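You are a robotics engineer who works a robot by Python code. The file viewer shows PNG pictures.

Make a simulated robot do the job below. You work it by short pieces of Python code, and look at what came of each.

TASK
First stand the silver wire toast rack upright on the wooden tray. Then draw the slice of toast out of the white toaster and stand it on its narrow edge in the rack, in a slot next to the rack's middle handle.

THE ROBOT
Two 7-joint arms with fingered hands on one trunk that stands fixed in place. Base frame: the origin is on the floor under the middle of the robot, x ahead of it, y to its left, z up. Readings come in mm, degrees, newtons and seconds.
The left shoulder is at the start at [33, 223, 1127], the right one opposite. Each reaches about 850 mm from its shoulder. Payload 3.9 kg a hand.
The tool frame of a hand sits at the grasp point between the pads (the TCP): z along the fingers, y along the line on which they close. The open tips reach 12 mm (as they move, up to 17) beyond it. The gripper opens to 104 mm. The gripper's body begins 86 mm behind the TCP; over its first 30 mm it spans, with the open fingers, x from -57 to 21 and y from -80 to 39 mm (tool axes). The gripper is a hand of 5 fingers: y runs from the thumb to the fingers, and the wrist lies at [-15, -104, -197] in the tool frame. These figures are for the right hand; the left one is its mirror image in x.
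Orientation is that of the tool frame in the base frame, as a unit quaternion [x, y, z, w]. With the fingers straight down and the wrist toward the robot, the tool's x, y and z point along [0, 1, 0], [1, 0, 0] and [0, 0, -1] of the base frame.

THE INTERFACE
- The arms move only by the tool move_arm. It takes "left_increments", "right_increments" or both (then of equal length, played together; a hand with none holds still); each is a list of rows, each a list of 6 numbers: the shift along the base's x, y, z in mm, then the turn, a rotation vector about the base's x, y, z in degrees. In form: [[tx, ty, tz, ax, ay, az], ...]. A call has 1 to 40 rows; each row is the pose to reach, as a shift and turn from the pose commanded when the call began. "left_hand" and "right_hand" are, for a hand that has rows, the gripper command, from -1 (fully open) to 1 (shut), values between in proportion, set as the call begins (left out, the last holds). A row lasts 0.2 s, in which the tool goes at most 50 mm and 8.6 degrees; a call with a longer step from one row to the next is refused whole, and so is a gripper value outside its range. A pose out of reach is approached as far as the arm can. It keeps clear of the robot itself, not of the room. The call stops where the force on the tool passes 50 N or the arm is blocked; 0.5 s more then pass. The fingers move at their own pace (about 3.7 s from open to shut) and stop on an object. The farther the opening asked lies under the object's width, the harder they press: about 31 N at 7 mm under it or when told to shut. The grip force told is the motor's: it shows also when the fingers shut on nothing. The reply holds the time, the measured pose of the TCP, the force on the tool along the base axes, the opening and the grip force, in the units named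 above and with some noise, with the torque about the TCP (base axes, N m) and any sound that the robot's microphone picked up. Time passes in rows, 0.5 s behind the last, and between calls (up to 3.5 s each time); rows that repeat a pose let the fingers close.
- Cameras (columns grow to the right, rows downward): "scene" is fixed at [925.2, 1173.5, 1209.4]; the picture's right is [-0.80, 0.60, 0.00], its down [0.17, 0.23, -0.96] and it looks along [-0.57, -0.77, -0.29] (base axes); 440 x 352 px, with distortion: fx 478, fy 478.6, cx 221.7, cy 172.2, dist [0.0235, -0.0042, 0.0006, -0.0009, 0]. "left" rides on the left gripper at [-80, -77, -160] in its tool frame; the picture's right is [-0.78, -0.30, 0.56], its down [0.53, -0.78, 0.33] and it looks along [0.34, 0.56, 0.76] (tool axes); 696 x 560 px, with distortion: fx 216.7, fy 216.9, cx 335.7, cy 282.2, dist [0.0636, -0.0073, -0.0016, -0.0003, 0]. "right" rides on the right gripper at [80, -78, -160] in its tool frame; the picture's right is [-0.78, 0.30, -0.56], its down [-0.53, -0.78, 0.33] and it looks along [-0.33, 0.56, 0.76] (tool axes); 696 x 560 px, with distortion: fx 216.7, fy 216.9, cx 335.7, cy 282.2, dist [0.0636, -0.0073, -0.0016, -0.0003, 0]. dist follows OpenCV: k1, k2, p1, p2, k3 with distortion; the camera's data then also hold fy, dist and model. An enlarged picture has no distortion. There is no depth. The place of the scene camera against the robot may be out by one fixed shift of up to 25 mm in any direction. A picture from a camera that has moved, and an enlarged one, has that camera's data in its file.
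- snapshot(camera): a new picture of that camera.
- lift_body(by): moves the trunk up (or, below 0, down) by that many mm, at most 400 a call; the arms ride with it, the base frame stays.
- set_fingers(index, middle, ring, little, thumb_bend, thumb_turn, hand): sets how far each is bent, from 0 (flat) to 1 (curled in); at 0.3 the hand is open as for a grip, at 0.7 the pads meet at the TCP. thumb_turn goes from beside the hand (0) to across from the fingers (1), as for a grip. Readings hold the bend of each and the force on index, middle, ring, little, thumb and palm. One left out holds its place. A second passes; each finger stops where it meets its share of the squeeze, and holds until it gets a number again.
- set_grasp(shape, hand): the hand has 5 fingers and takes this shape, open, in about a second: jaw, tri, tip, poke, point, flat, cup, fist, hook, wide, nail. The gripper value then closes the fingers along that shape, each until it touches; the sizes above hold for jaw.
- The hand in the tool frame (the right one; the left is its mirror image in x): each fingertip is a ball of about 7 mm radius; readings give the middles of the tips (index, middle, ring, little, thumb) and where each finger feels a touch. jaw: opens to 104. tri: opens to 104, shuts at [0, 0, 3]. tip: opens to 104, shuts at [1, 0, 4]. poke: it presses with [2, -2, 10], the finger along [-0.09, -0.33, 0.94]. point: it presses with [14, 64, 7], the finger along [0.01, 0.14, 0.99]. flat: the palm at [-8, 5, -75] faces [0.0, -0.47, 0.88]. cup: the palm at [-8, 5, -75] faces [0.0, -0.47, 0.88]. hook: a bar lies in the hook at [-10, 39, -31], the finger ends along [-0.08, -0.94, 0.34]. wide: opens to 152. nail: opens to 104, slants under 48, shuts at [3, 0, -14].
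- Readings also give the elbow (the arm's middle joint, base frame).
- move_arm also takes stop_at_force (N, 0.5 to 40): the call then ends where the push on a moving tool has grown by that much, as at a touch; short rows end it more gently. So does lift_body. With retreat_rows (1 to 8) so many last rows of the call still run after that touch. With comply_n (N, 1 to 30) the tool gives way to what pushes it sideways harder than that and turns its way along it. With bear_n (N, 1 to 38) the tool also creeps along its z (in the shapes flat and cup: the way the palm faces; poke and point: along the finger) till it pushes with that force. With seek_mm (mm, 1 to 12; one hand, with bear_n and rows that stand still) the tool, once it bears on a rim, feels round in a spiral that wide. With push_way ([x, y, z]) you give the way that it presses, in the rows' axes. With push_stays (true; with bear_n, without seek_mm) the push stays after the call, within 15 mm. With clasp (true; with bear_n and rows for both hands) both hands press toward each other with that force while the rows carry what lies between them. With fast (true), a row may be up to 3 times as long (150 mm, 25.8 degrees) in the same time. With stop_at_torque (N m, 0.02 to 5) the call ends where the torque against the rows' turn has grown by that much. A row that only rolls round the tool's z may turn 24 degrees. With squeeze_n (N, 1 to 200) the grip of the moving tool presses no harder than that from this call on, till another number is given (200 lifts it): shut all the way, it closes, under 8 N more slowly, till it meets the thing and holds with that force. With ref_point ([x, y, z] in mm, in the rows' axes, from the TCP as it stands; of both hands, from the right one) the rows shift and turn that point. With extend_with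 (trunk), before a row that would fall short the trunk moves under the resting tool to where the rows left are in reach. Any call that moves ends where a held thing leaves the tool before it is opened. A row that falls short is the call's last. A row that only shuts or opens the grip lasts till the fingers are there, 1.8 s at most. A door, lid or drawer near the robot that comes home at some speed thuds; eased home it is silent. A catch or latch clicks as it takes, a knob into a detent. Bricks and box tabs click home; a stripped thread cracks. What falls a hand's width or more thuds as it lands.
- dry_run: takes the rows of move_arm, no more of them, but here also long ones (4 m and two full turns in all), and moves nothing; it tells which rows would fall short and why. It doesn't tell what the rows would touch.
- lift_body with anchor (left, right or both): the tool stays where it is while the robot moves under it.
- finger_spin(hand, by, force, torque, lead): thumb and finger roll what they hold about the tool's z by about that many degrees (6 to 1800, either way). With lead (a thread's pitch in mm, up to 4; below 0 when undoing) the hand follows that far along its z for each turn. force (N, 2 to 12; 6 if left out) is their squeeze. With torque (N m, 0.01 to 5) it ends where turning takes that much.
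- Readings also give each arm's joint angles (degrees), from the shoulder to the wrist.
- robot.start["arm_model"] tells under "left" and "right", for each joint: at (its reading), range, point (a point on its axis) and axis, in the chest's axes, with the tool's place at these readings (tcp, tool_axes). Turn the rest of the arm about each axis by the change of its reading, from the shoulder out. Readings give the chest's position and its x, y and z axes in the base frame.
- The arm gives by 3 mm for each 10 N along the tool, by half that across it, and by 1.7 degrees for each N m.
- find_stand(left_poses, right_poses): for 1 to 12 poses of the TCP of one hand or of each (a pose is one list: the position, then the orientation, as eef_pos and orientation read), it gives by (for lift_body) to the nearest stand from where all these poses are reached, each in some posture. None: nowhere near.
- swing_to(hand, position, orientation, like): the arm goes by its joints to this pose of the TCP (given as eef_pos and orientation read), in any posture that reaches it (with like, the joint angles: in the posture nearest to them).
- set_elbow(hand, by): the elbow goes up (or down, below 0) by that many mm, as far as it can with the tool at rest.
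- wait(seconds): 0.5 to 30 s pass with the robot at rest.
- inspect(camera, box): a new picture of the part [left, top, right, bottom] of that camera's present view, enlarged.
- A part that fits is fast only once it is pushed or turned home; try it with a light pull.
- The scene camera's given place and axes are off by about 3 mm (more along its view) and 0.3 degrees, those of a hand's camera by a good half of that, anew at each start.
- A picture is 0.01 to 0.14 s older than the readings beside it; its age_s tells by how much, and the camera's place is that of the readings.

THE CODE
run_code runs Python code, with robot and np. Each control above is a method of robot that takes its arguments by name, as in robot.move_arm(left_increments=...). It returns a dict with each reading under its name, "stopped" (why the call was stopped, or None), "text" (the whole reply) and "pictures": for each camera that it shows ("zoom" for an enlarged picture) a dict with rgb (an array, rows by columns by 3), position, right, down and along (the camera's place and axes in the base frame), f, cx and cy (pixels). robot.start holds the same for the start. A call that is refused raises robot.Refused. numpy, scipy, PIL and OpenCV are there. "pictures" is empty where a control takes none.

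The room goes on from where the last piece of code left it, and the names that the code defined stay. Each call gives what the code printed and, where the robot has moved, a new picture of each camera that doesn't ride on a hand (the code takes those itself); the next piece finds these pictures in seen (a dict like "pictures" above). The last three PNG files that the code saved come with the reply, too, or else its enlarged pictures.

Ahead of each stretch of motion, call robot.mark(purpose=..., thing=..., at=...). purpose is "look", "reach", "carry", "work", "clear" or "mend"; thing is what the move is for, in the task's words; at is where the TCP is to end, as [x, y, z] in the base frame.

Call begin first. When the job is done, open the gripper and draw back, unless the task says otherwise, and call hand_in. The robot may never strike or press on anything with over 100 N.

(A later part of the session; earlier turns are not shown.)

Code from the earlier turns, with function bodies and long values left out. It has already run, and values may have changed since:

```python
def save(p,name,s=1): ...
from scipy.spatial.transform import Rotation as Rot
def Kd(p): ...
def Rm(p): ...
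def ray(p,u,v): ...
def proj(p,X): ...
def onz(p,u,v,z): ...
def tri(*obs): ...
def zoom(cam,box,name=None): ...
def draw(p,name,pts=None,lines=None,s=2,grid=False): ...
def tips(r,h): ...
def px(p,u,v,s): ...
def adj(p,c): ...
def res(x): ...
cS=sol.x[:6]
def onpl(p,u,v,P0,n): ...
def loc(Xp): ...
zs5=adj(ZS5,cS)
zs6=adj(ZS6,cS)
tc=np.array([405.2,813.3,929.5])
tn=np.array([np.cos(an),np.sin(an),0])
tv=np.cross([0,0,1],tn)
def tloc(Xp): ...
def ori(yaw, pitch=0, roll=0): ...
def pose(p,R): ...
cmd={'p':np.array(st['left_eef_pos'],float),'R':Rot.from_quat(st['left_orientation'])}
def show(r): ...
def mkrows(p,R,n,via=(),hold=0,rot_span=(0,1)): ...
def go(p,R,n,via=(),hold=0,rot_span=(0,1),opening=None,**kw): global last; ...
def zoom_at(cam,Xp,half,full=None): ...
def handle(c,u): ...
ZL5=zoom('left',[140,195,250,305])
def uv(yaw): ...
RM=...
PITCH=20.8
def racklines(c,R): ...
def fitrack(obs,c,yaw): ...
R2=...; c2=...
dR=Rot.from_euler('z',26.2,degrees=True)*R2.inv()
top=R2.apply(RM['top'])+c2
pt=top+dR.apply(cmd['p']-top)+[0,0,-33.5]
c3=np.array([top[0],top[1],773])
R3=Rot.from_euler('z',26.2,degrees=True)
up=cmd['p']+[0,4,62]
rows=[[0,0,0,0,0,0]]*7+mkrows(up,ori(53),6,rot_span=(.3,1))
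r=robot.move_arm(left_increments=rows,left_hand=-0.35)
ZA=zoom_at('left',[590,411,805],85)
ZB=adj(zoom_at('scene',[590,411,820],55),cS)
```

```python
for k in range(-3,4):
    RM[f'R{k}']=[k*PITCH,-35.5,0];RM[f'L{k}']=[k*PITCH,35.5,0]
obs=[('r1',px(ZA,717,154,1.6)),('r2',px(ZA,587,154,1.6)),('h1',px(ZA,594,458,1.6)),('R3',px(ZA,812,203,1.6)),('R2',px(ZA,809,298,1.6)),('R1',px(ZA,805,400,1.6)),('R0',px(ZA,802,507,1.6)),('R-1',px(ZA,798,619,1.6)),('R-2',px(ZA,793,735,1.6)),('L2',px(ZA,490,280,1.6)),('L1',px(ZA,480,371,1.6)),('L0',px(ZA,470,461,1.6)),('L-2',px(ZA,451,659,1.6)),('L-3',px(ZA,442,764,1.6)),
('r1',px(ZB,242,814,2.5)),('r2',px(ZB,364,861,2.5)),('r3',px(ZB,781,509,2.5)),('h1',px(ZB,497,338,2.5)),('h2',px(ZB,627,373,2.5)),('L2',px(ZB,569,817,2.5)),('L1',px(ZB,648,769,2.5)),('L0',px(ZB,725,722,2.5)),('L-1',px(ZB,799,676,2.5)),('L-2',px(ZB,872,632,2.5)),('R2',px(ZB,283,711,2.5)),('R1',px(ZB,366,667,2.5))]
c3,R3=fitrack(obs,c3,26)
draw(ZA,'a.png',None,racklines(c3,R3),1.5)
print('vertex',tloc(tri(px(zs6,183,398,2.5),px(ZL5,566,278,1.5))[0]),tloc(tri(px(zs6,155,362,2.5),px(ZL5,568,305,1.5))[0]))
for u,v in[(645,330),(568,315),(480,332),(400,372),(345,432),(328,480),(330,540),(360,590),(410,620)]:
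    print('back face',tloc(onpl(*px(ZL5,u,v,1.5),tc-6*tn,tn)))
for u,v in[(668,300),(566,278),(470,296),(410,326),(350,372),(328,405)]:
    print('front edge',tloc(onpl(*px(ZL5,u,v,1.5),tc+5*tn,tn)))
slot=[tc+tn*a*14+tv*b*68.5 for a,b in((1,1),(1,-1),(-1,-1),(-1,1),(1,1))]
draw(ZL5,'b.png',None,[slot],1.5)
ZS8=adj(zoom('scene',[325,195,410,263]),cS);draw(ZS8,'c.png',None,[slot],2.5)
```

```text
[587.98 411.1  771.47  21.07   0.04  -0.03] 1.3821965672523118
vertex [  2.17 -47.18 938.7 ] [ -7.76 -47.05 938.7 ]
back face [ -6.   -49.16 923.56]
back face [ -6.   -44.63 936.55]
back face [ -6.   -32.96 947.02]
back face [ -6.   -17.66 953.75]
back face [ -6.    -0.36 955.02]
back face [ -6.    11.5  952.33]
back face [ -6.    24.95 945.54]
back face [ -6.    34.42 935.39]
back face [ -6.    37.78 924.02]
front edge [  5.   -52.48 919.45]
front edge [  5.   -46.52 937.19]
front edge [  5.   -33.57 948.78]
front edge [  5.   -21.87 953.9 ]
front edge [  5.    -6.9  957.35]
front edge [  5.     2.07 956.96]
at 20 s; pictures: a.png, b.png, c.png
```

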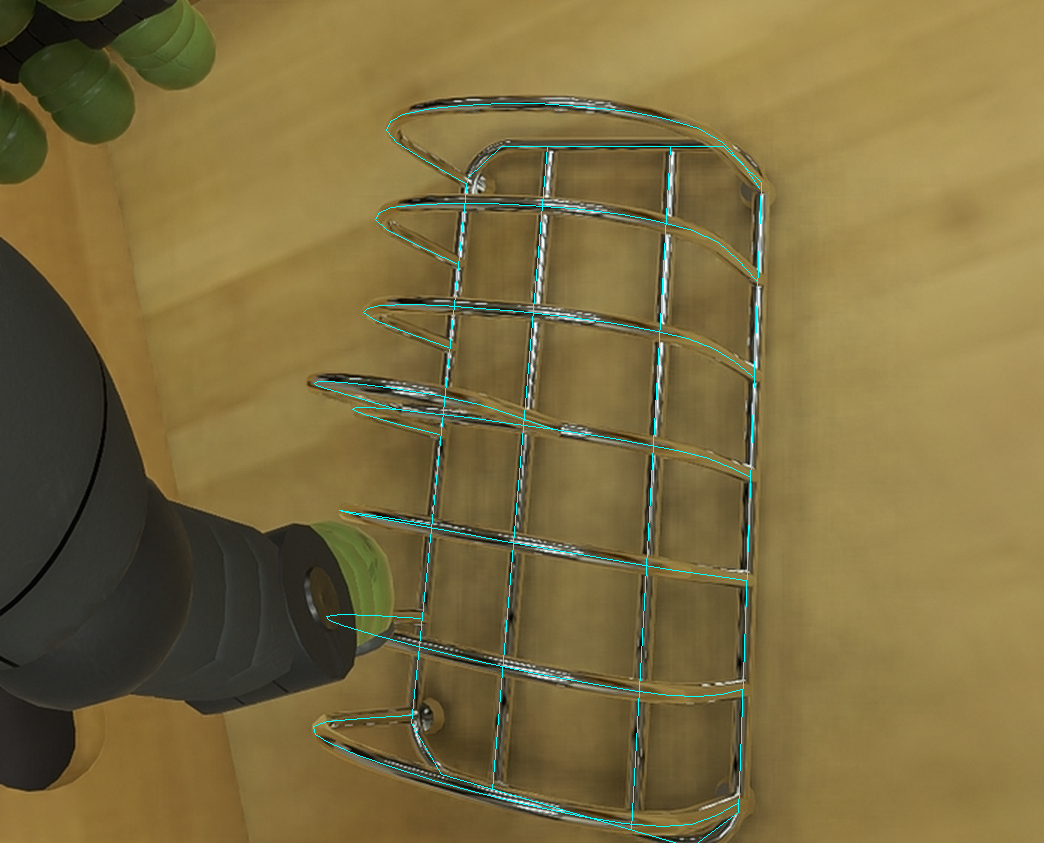

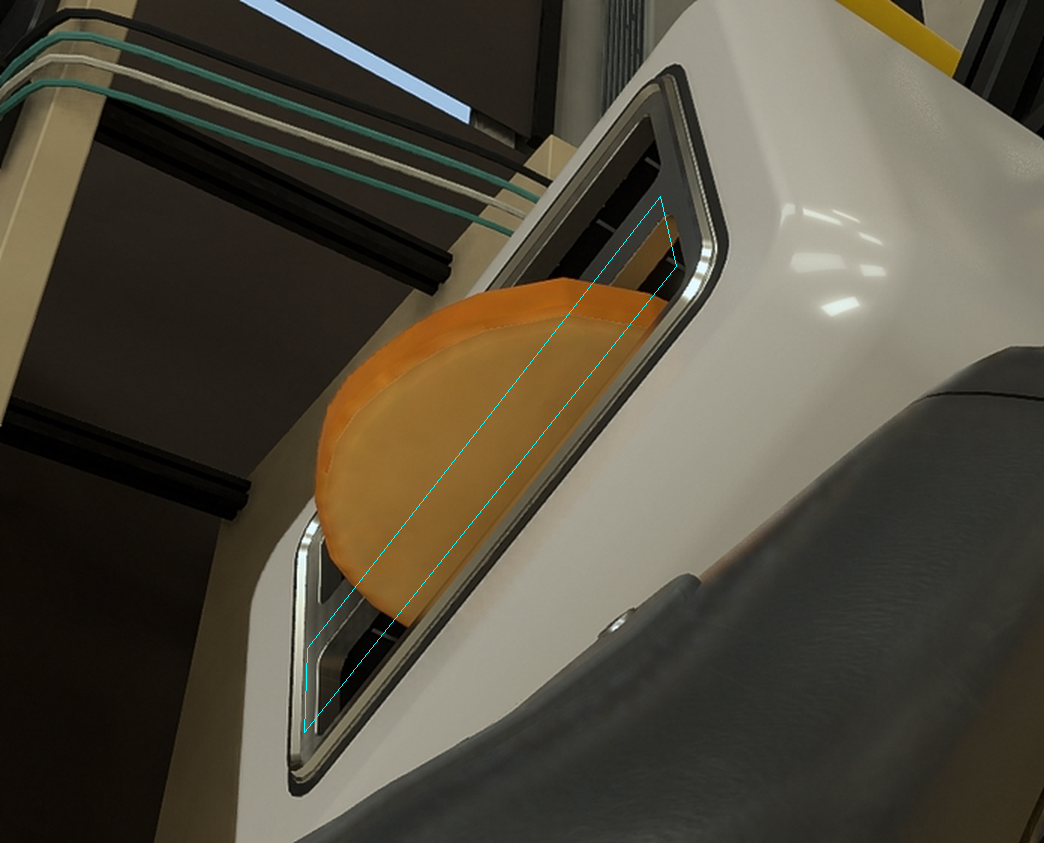

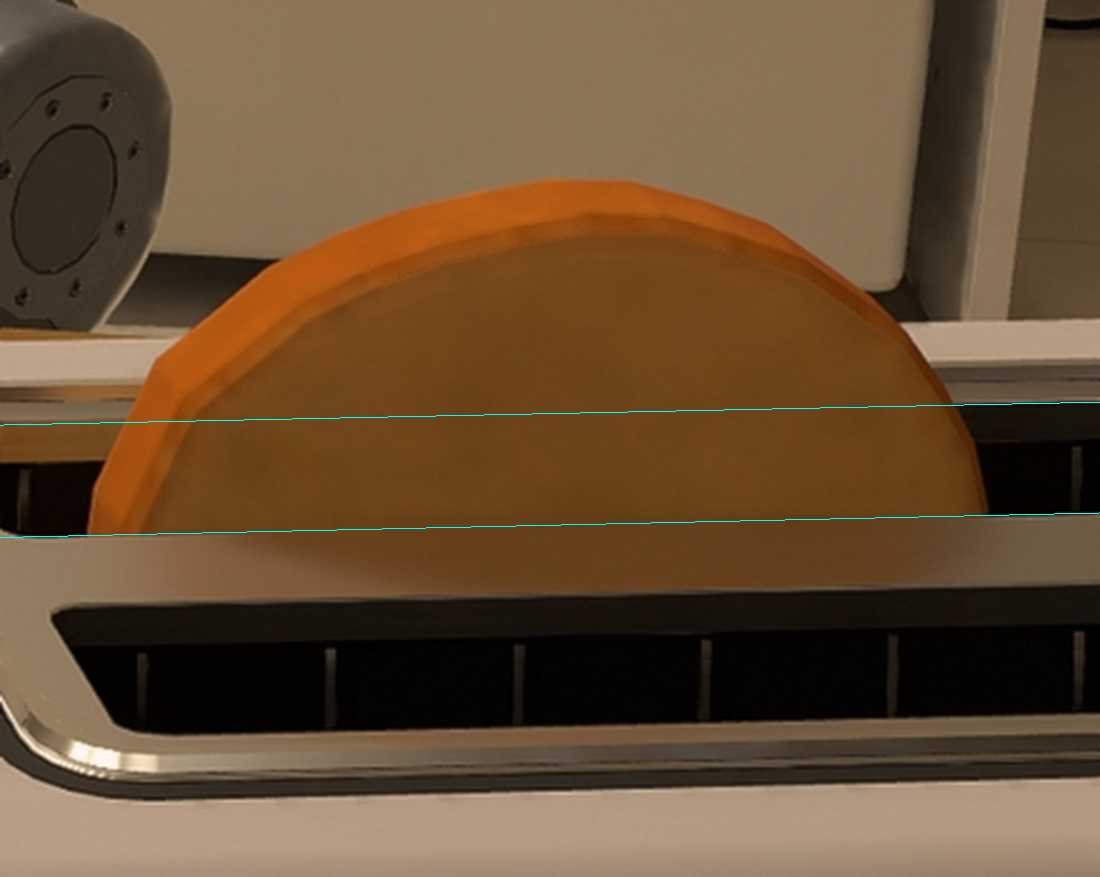

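```python
for a,b in(((673,211),(369,190)),((319,660),(975,176)),((318,737),(918,126)),((651,113),(426,280))):
    t=tri(px(ZL5,*a,1.5),px(zs5,*b,2.5));print(tloc(t[0]),t[1])
tg=tc*[1,1,0]+tv*15-tn*3
robot.mark(purpose='reach',thing='slice of toast',at=[float(tg[0]),float(tg[1]),943.])
r=robot.set_grasp(shape='tip',hand='left');show(r)
S=cmd['p'].copy()
r=go(tg+[0,0,982],ori(56.4),17,via=[S+[-20,50,110],tg+[10,-30,1070]],opening=42)
ZA=zoom_at('left',tc+[0,0,15],110);ZB=adj(zoom_at('scene',tc+[0,0,35],65),cS)
draw(ZA,'a.png',tips(r,'left'),None,1.6);draw(ZB,'b.png',tips(r,'left'),None,2.5)
```

```text
[ 10.43 -68.11 927.6 ] [0.4, 0.4]
[ 11.73  69.62 927.7 ] [1.0, 1.0]
[-15.04  68.53 928.2 ] [1.2, 1.2]
[ 54.89 -67.98 927.5 ] [0.6, 0.6]
t 20.5 stopped None pos [592.7, 412.1, 925.1] ypr [53.06 -0.11  0.04]
   left_force [-0.4, -0.3, 0.1]
   left_torque [0.04, 0.0, 0.0]
   left_opening 96.7
   left_gripper_force 0.0
   left_shape tip
   left_bend [0.31, 0.92, 0.93, 0.93, 0.34, 0.98]
   left_finger forces [0.0, 0.0, 0.1, 0.1, 0.0, 0.0]
   left_fingertips [[-1.0, 56.7, 3.0], [9.1, -4.3, -46.0], [25.0, -7.4, -51.2], [37.2, -8.4, -55.9], [0.0, -59.0, 1.8]]
   left_joint angles [59.7, 39.0, -30.5, 83.9, 18.5, -103.7, 60.9]
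   left_elbow [258.3, 423.5, 991.3]
t 25.5 stopped None pos [391.3, 819.0, 981.2] ypr [55.92 -0.19  0.18]
   left_force [-0.7, -0.2, 0.5]
   left_torque [0.02, 0.01, -0.02]
   left_opening 41.6
   left_gripper_force 0.1
   left_shape tip
   left_bend [0.54, 0.93, 0.95, 0.96, 0.54, 1.0]
   left_finger forces [0.0, 0.0, 0.0, 0.0, 0.0, 0.0]
   left_fingertips [[0.3, 28.1, 3.8], [9.0, -4.0, -47.6], [24.6, -7.6, -56.2], [34.7, -8.0, -62.5], [0.2, -28.9, 3.8]]
   left_joint angles [52.5, 73.8, -6.3, 48.7, 41.8, -75.9, 14.0]
   left_elbow [115.2, 537.7, 1080.4]
   left joints allow a turn about the tool's z of [30.0, -60.0]
at 26 s; pictures: scene, a.png, b.png
```

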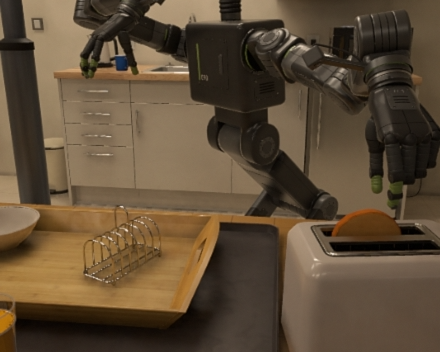

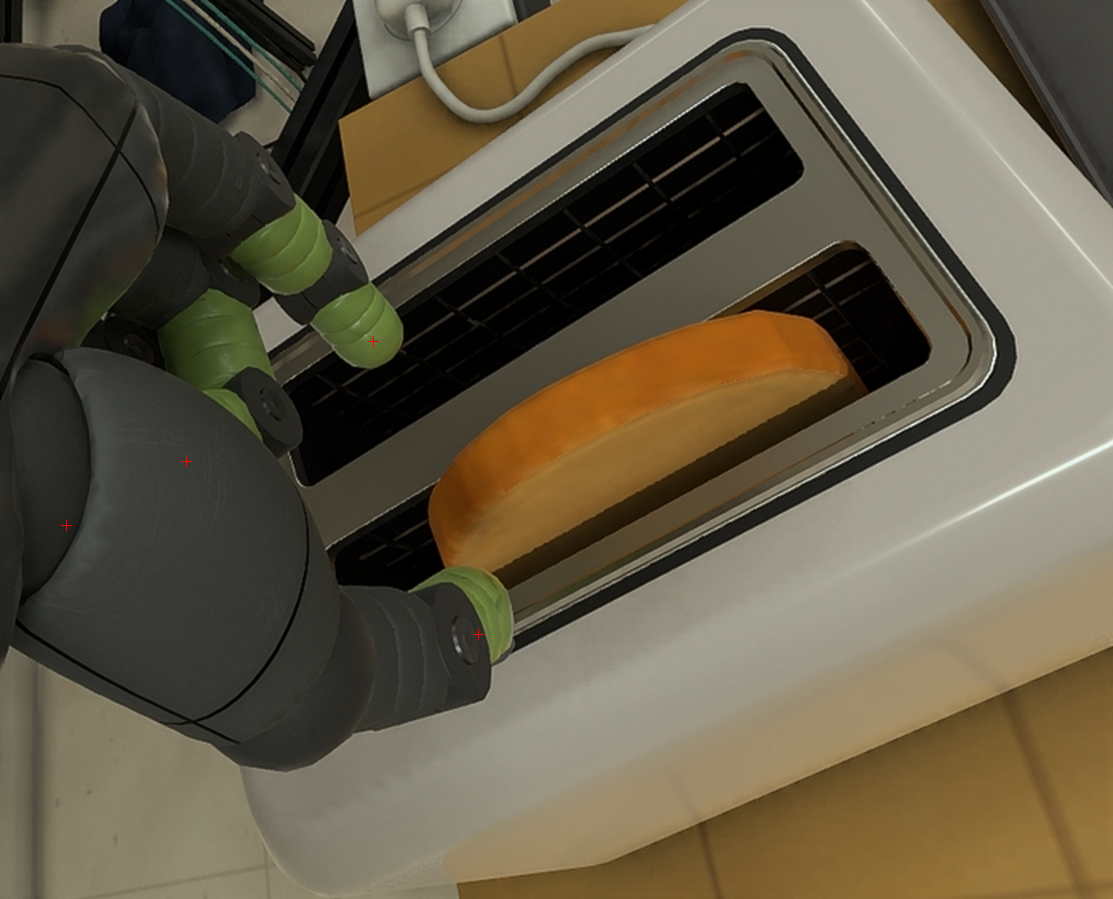

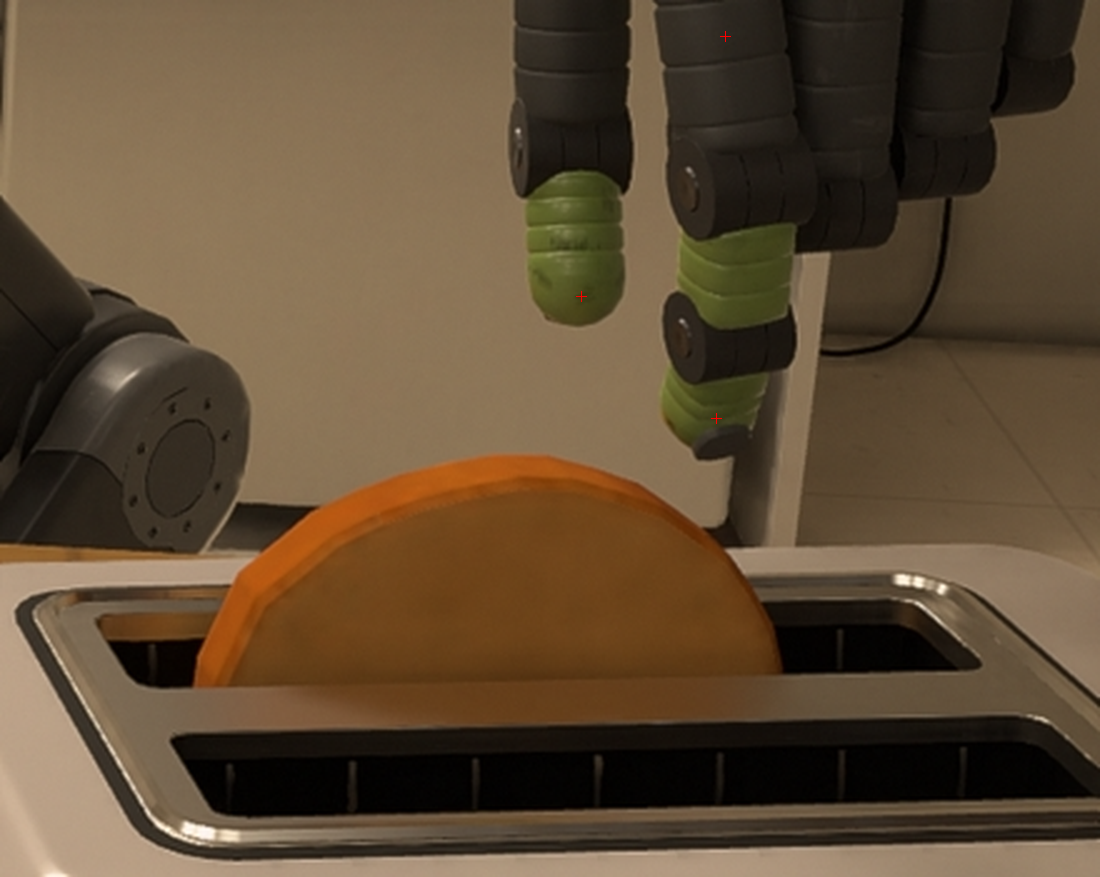

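```python
ZA4,ZB4=ZA,ZB
def T(*o):
    t=tri(*o);print(tloc(t[0]),t[1])
T(px(ZA,812,320,1.6),px(ZL5,566,278,1.5));T(px(ZA,812,320,1.6),px(zs6,183,398,2.5))
T(px(ZA,845,373,1.6),px(ZL5,568,315,1.5))
T(px(ZA,857,232,1.6),px(ZL5,673,211,1.5));T(px(ZA,857,232,1.6),px(zs5,369,190,2.5))
T(px(ZA,743,74,1.6),px(ZL5,651,113,1.5));T(px(ZA,743,74,1.6),px(zs5,426,280,2.5))
out=np.array([(-53.3,918),(-53,924),(-47,938),(-35.5,948.5),(-22.5,954.5),(-6,957.5),(2,957.2),(17,952),(29,943.5),(36.5,933),(39.7,923)])
def tl3(n,o=out):return np.array([tc*[1,1,0]+tn*n+tv*v+[0,0,z] for v,z in o])
draw(ZA,'a.png',None,[tl3(3.5),tl3(-8)],1.6);draw(ZL5,'b.png',None,[tl3(3.5),tl3(-8)],1.5);draw(ZB,'c.png',None,[tl3(3.5),tl3(-8)],2.5)
```

```text
[  0.39 -50.28 939.2 ] [1.4, 1.4]
[  1.86 -49.07 939.1 ] [2.5, 2.5]
[-11.37 -49.57 939.  ] [2.0, 2.0]
[ 17.45 -66.2  925.  ] [0.5, 0.5]
[ 15.09 -67.89 930.  ] [1.3, 1.3]
[ 63.33 -65.86 924.7 ] [0.5, 0.5]
[ 59.44 -67.6  930.3 ] [1.4, 1.4]
at 26 s; pictures: a.png, b.png, c.png
```

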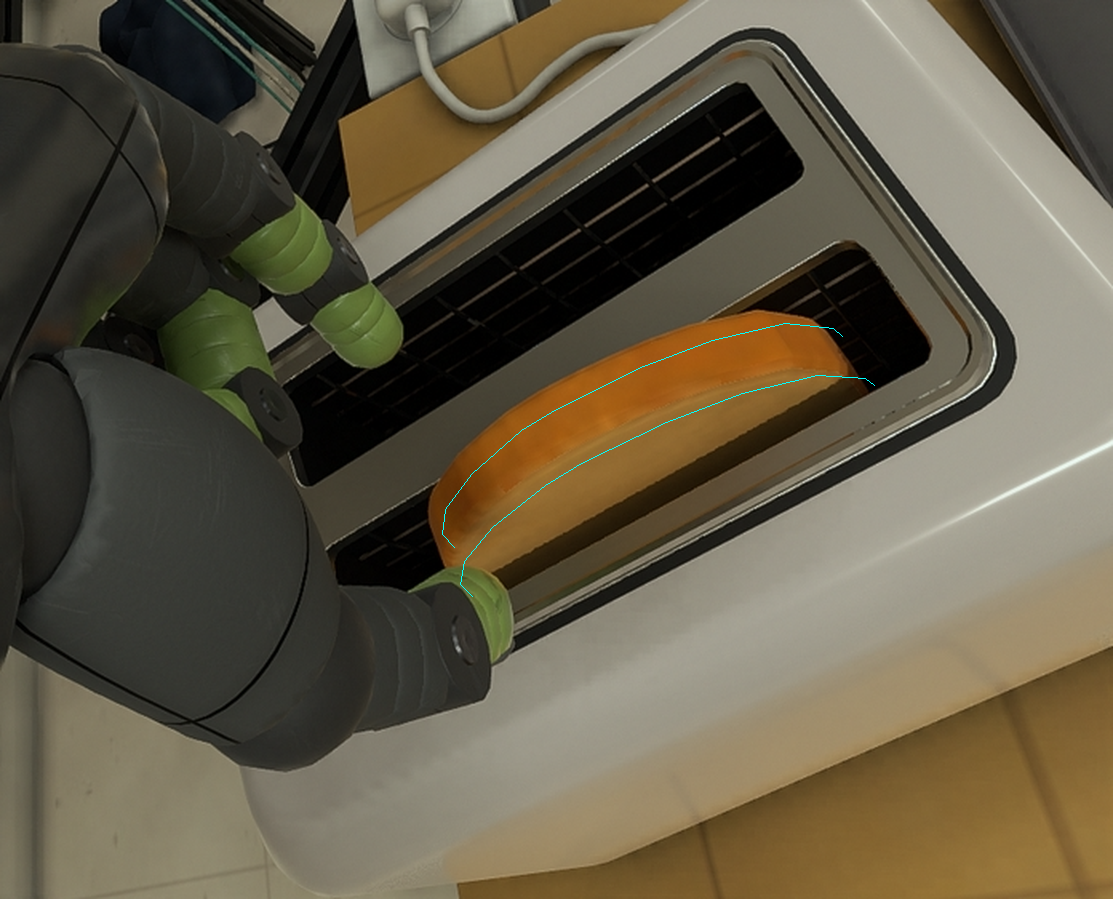

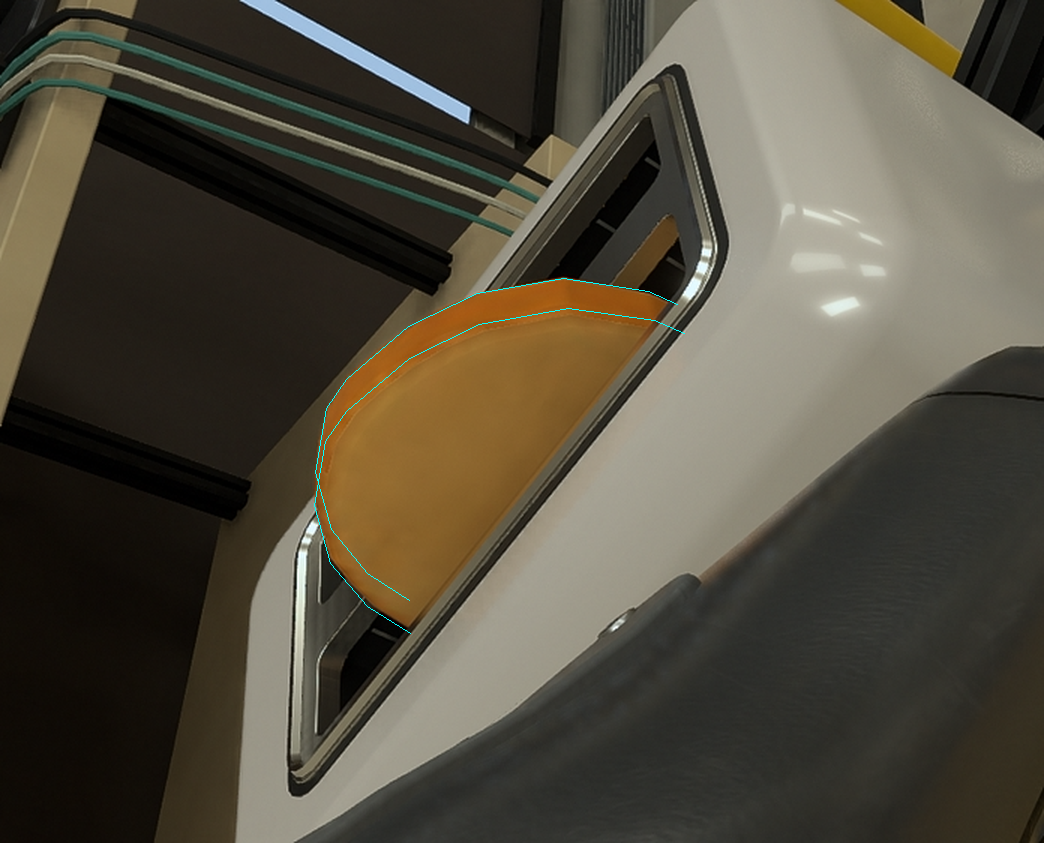

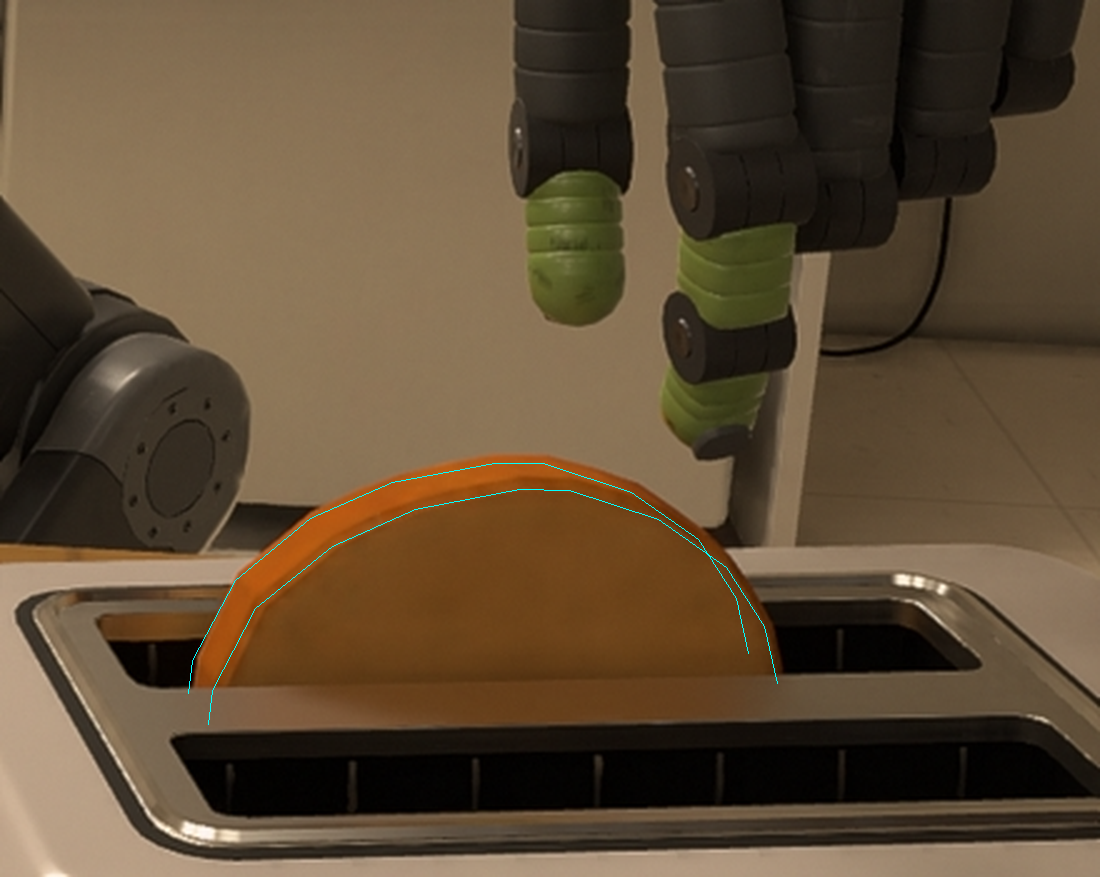

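```python
tg=tc*[1,1,0]+tv*17.5+tn*1.5
r=go(tg+[0,0,943],ori(56.7),6,via=[tg+[0,0,968]],opening=30,stop_at_force=4)
print(tloc(np.array(r['left_eef_pos'])))
ZA=zoom_at('left',tc+[0,0,15],110);ZB=adj(zoom_at('scene',tc+[0,0,25],55),cS)
draw(ZA,'a.png',tips(r,'left'),[tl3(7.3),tl3(-4.3)],1.6);draw(ZB,'b.png',tips(r,'left'),None,2.5)
```

```text
t 27.7 stopped None pos [389.9, 823.6, 940.9] ypr [56.54 -0.08  0.14]
   left_force [-1.1, 0.5, 0.4]
   left_torque [0.0, 0.01, 0.01]
   left_opening 29.0
   left_gripper_force 0.1
   left_shape tip
   left_bend [0.58, 0.93, 0.95, 0.96, 0.59, 1.0]
   left_finger forces [0.1, 0.1, 0.1, 0.1, 0.0, 0.0]
   left_fingertips [[-0.2, 21.3, 4.5], [9.0, -4.0, -47.6], [25.1, -7.0, -54.8], [37.1, -8.7, -62.2], [0.6, -21.9, 2.6]]
   left_joint angles [44.2, 74.2, -5.8, 48.0, 46.1, -70.2, 16.4]
   left_elbow [107.4, 538.1, 1069.9]
   left joints allow a turn about the tool's z of [30.0, -60.0]
[  0.11  18.44 940.9 ]
at 28 s; pictures: scene, a.png, b.png
```

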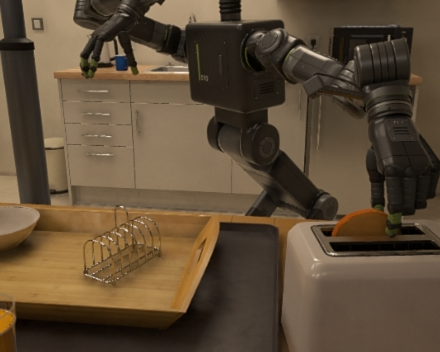

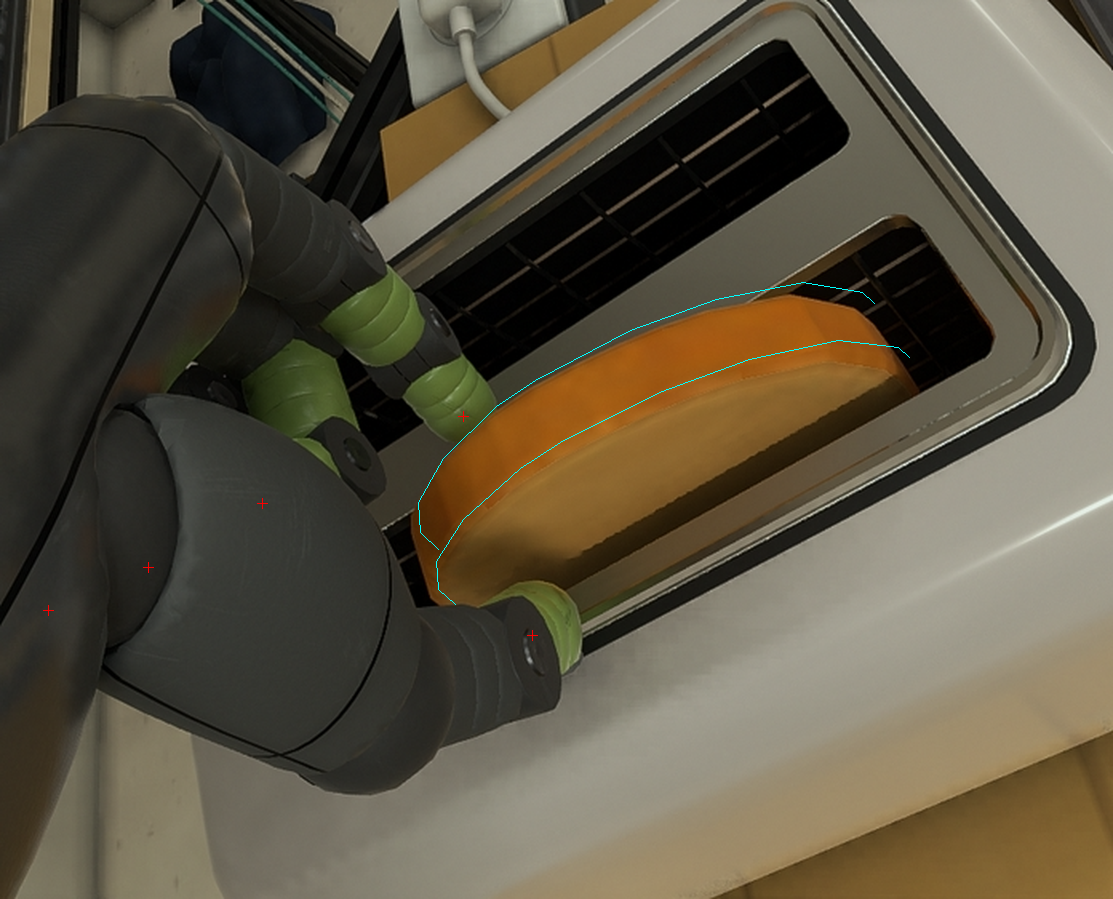

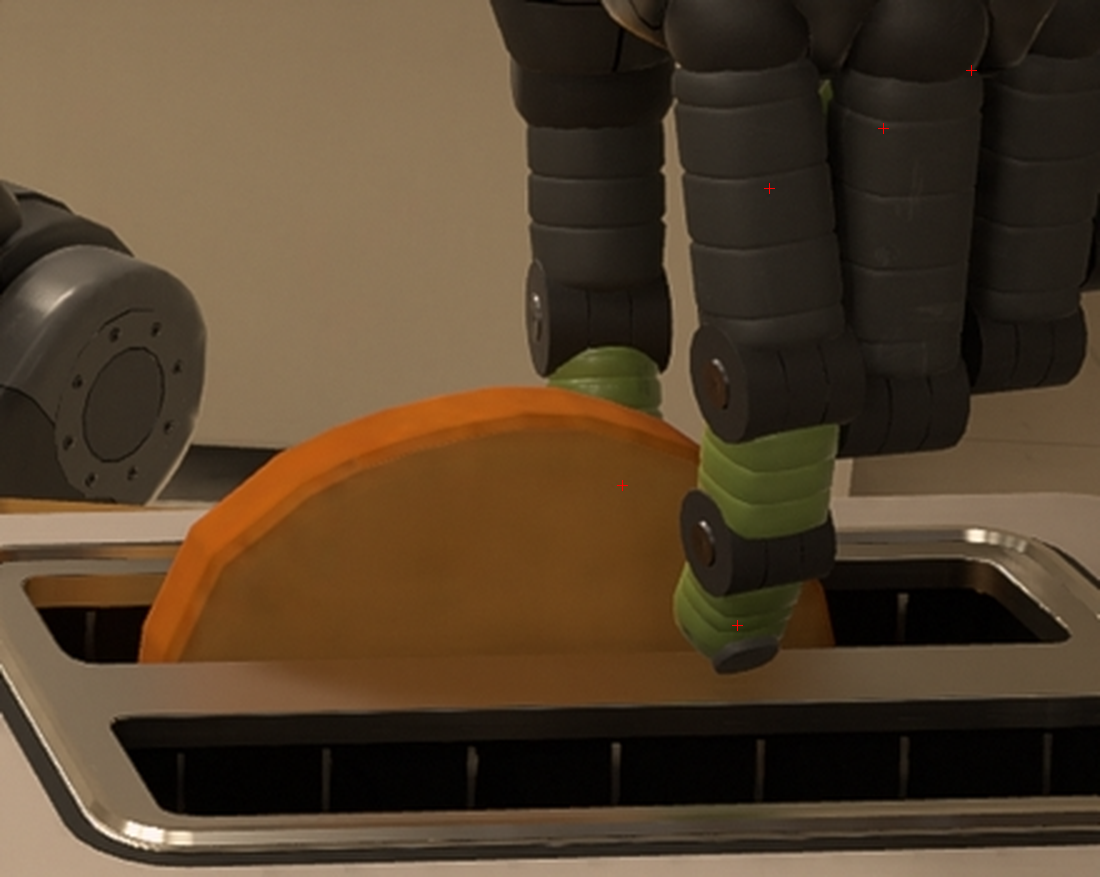

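```python
r=robot.move_arm(left_increments=[[0,0,0,0,0,0]]*3,left_hand=1,squeeze_n=9);last=r;show(r)
ZA=zoom_at('left',tc+[0,0,15],110);ZB=adj(zoom_at('scene',tc+[0,0,25],55),cS)
draw(ZA,'a.png',tips(r,'left'),[tl3(7.3),tl3(-4.3)],1.6);draw(ZB,'b.png',tips(r,'left'),None,2.5)
print(robot.dry_run(left_increments=[[0,0,z,0,0,0] for z in (30,60,90,120,140)])['text'])
```

```text
t 30.2 stopped None pos [391.0, 823.7, 941.8] ypr [56.54 -0.08  0.14]
   left_force [-0.1, 1.1, 0.5]
   left_mean force [0.09, -0.11, 0.27]
   left_torque [0.01, 0.02, -0.03]
   left_opening 0.0
   left_gripper_force 9.6
   left_shape tip
   left_bend [0.66, 1.0, 1.0, 1.0, 0.7, 1.0]
   left_finger forces [0.0, 0.0, 0.0, 0.0, 0.0, 0.1]
   left_fingertips [[-0.6, 7.4, 5.5], [8.5, -3.9, -56.6], [25.3, -6.0, -64.4], [36.5, -6.2, -69.2], [0.8, -8.4, 3.9]]
   left_joint angles [44.3, 74.2, -5.8, 48.1, 46.1, -70.2, 16.4]
   left_elbow [107.4, 538.1, 1069.9]
   left joints allow a turn about the tool's z of [30.0, -60.0]
every row is in reach
left fingertips at the last pose, as now bent (base frame): [[395.0, 830.0, 1077.0], [381.0, 826.0, 1139.0], [367.0, 833.0, 1146.0], [357.0, 838.0, 1151.0], [385.0, 818.0, 1078.0]]
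at 30 s; pictures: scene, a.png, b.png
```

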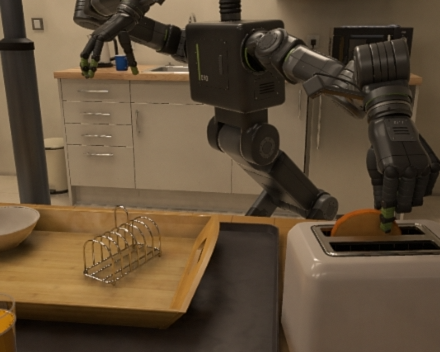

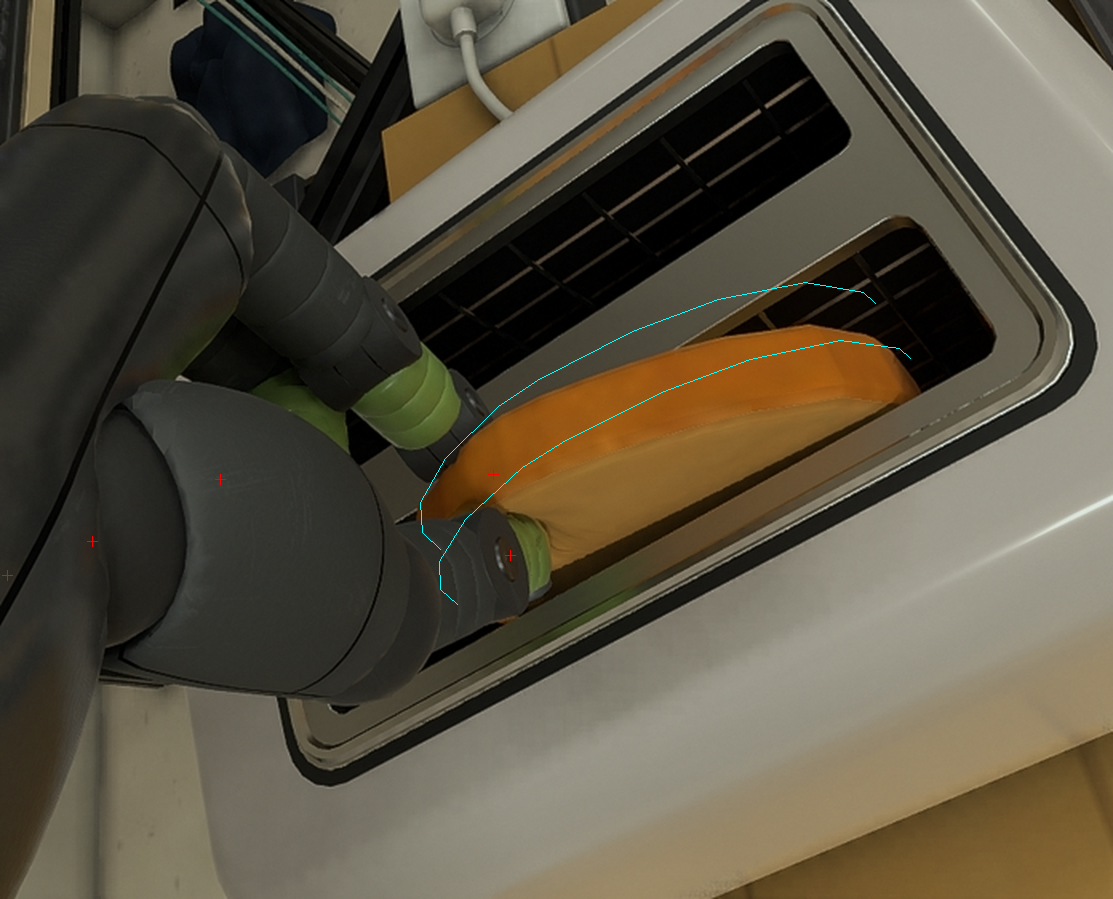

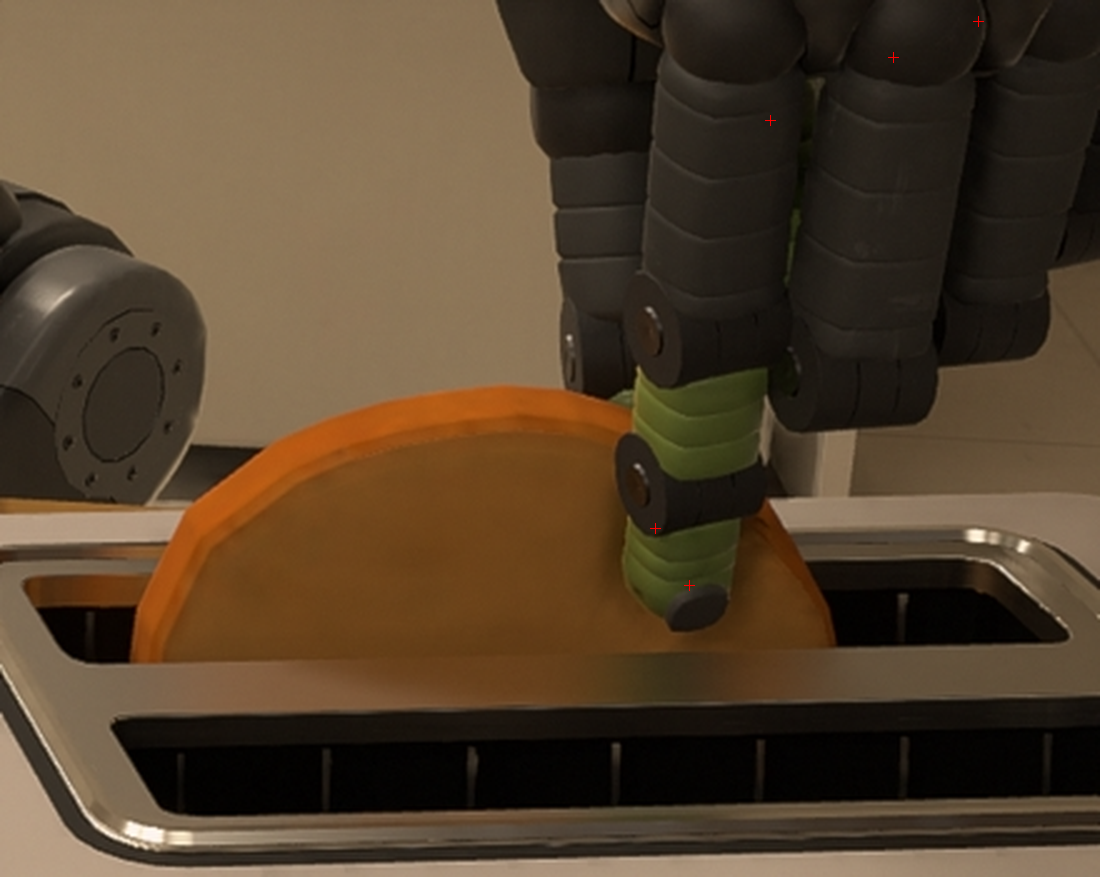

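```python
print(last['text'])
P_=np.array(last['left_eef_pos'])
ZA=zoom_at('left',P_,58);ZB=adj(zoom_at('scene',P_,36),cS)
draw(ZA,'a.png',None,None,1.6);draw(ZB,'b.png',None,None,2.5)
```

```text
t: 30.2
left_eef_pos: [391.0, 823.7, 941.8]
left_orientation: [0.288, 0.958, 0.001, -0.001]
left_force: [-0.1, 1.1, 0.5]
left_mean force: [0.09, -0.11, 0.27]
left_torque: [0.01, 0.02, -0.03]
left_opening: 0.0
left_gripper_force: 9.6
left_shape: tip
left_bend: [0.66, 1.0, 1.0, 1.0, 0.7, 1.0]
left_finger forces: [0.0, 0.0, 0.0, 0.0, 0.0, 0.1]
left_fingertips: [[-0.6, 7.4, 5.5], [8.5, -3.9, -56.6], [25.3, -6.0, -64.4], [36.5, -6.2, -69.2], [0.8, -8.4, 3.9]]
left_joint angles: [44.3, 74.2, -5.8, 48.1, 46.1, -70.2, 16.4]
left_elbow: [107.4, 538.1, 1069.9]
right_eef_pos: [431.0, 68.1, 1085.1]
right_orientation: [0.707, 0.707, -0.002, -0.001]
right_force: [-0.2, -0.6, -0.2]
right_mean force: [0.27, 0.0, 0.08]
right_torque: [-0.02, -0.02, 0.02]
right_opening: 103.8
right_gripper_force: 0.2
right_shape: jaw
right_bend: [0.3, 0.3, 0.3, 0.3, 0.3, 0.97]
right_finger forces: [0.0, 0.0, 0.0, 0.0, 0.0, 0.0]
right_fingertips: [[5.1, 57.5, 3.2], [-10.7, 58.5, 4.0], [-28.0, 58.8, 0.0], [-43.3, 56.9, -18.2], [-0.5, -58.6, 2.2]]
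right_joint angles: [113.2, 8.0, -80.1, 101.5, -106.6, 100.2, -89.6]
right_elbow: [343.1, -248.2, 1234.7]
left joints allow a turn about the tool's z of: [30.0, -60.0]
trunk travel left (down, up): [-244.0, 147.0]
chest position: [-6.3, 4.0, 1128.5]
chest axes: [[0.9968, -0.0002, -0.0797], [0.0, 1.0, -0.003], [0.0797, 0.003, 0.9968]]
at 30 s; pictures: a.png, b.png
```

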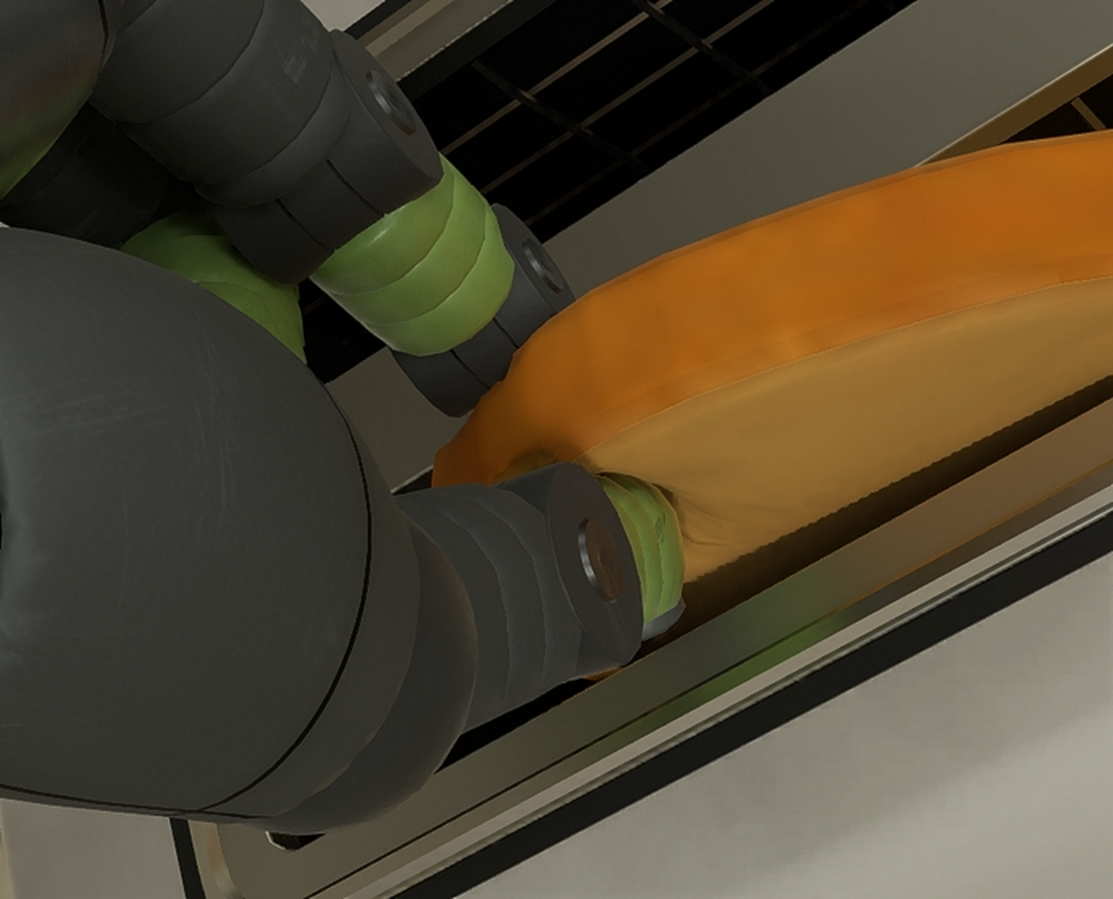

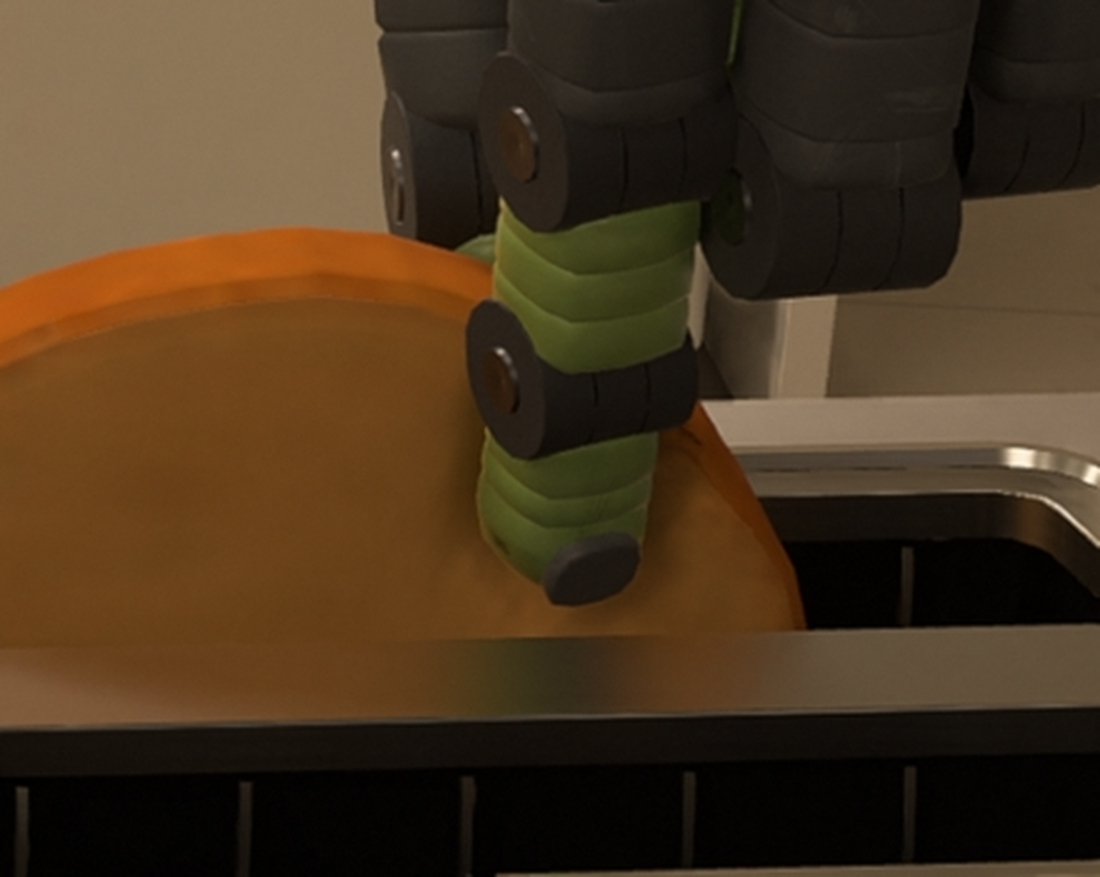

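```python
p=cmd['p']+[0,0,100]
robot.mark(purpose='carry',thing='slice of toast',at=[570.,435.,850.])
r=go(p,ori(59.5),12,rot_span=(0,.3),squeeze_n=6.5,stop_at_force=6)
P_=np.array(r['left_eef_pos'])
ZA=zoom_at('left',P_-tv*20+[0,0,-40],110);ZB=adj(zoom_at('scene',P_-tv*20+[0,0,-50],80),cS)
draw(ZA,'a.png',None,None,1.6);draw(ZB,'b.png',tips(r,'left'),None,2.5)
```

```text
t 35.2 stopped None pos [389.8, 825.0, 1042.7] ypr [59.26 -0.33  0.09]
   left_force [0.1, 0.0, 0.3]
   left_torque [-0.01, 0.0, 0.07]
   left_opening 0.0
   left_gripper_force 6.2
   left_shape tip
   left_bend [0.66, 1.0, 1.0, 1.0, 0.7, 1.0]
   left_finger forces [0.0, 0.0, 0.0, 0.0, 0.1, 0.0]
   left_fingertips [[-0.6, 7.4, 5.5], [8.7, -2.3, -59.2], [24.7, -4.7, -65.3], [37.1, -5.5, -70.6], [0.8, -8.4, 3.9]]
   left_joint angles [76.3, 70.7, -15.3, 42.4, 30.2, -82.5, 10.7]
   left_elbow [148.6, 531.7, 1110.1]
   left joints allow a turn about the tool's z of [30.0, -50.0]
at 35 s; pictures: scene, a.png, b.png
```

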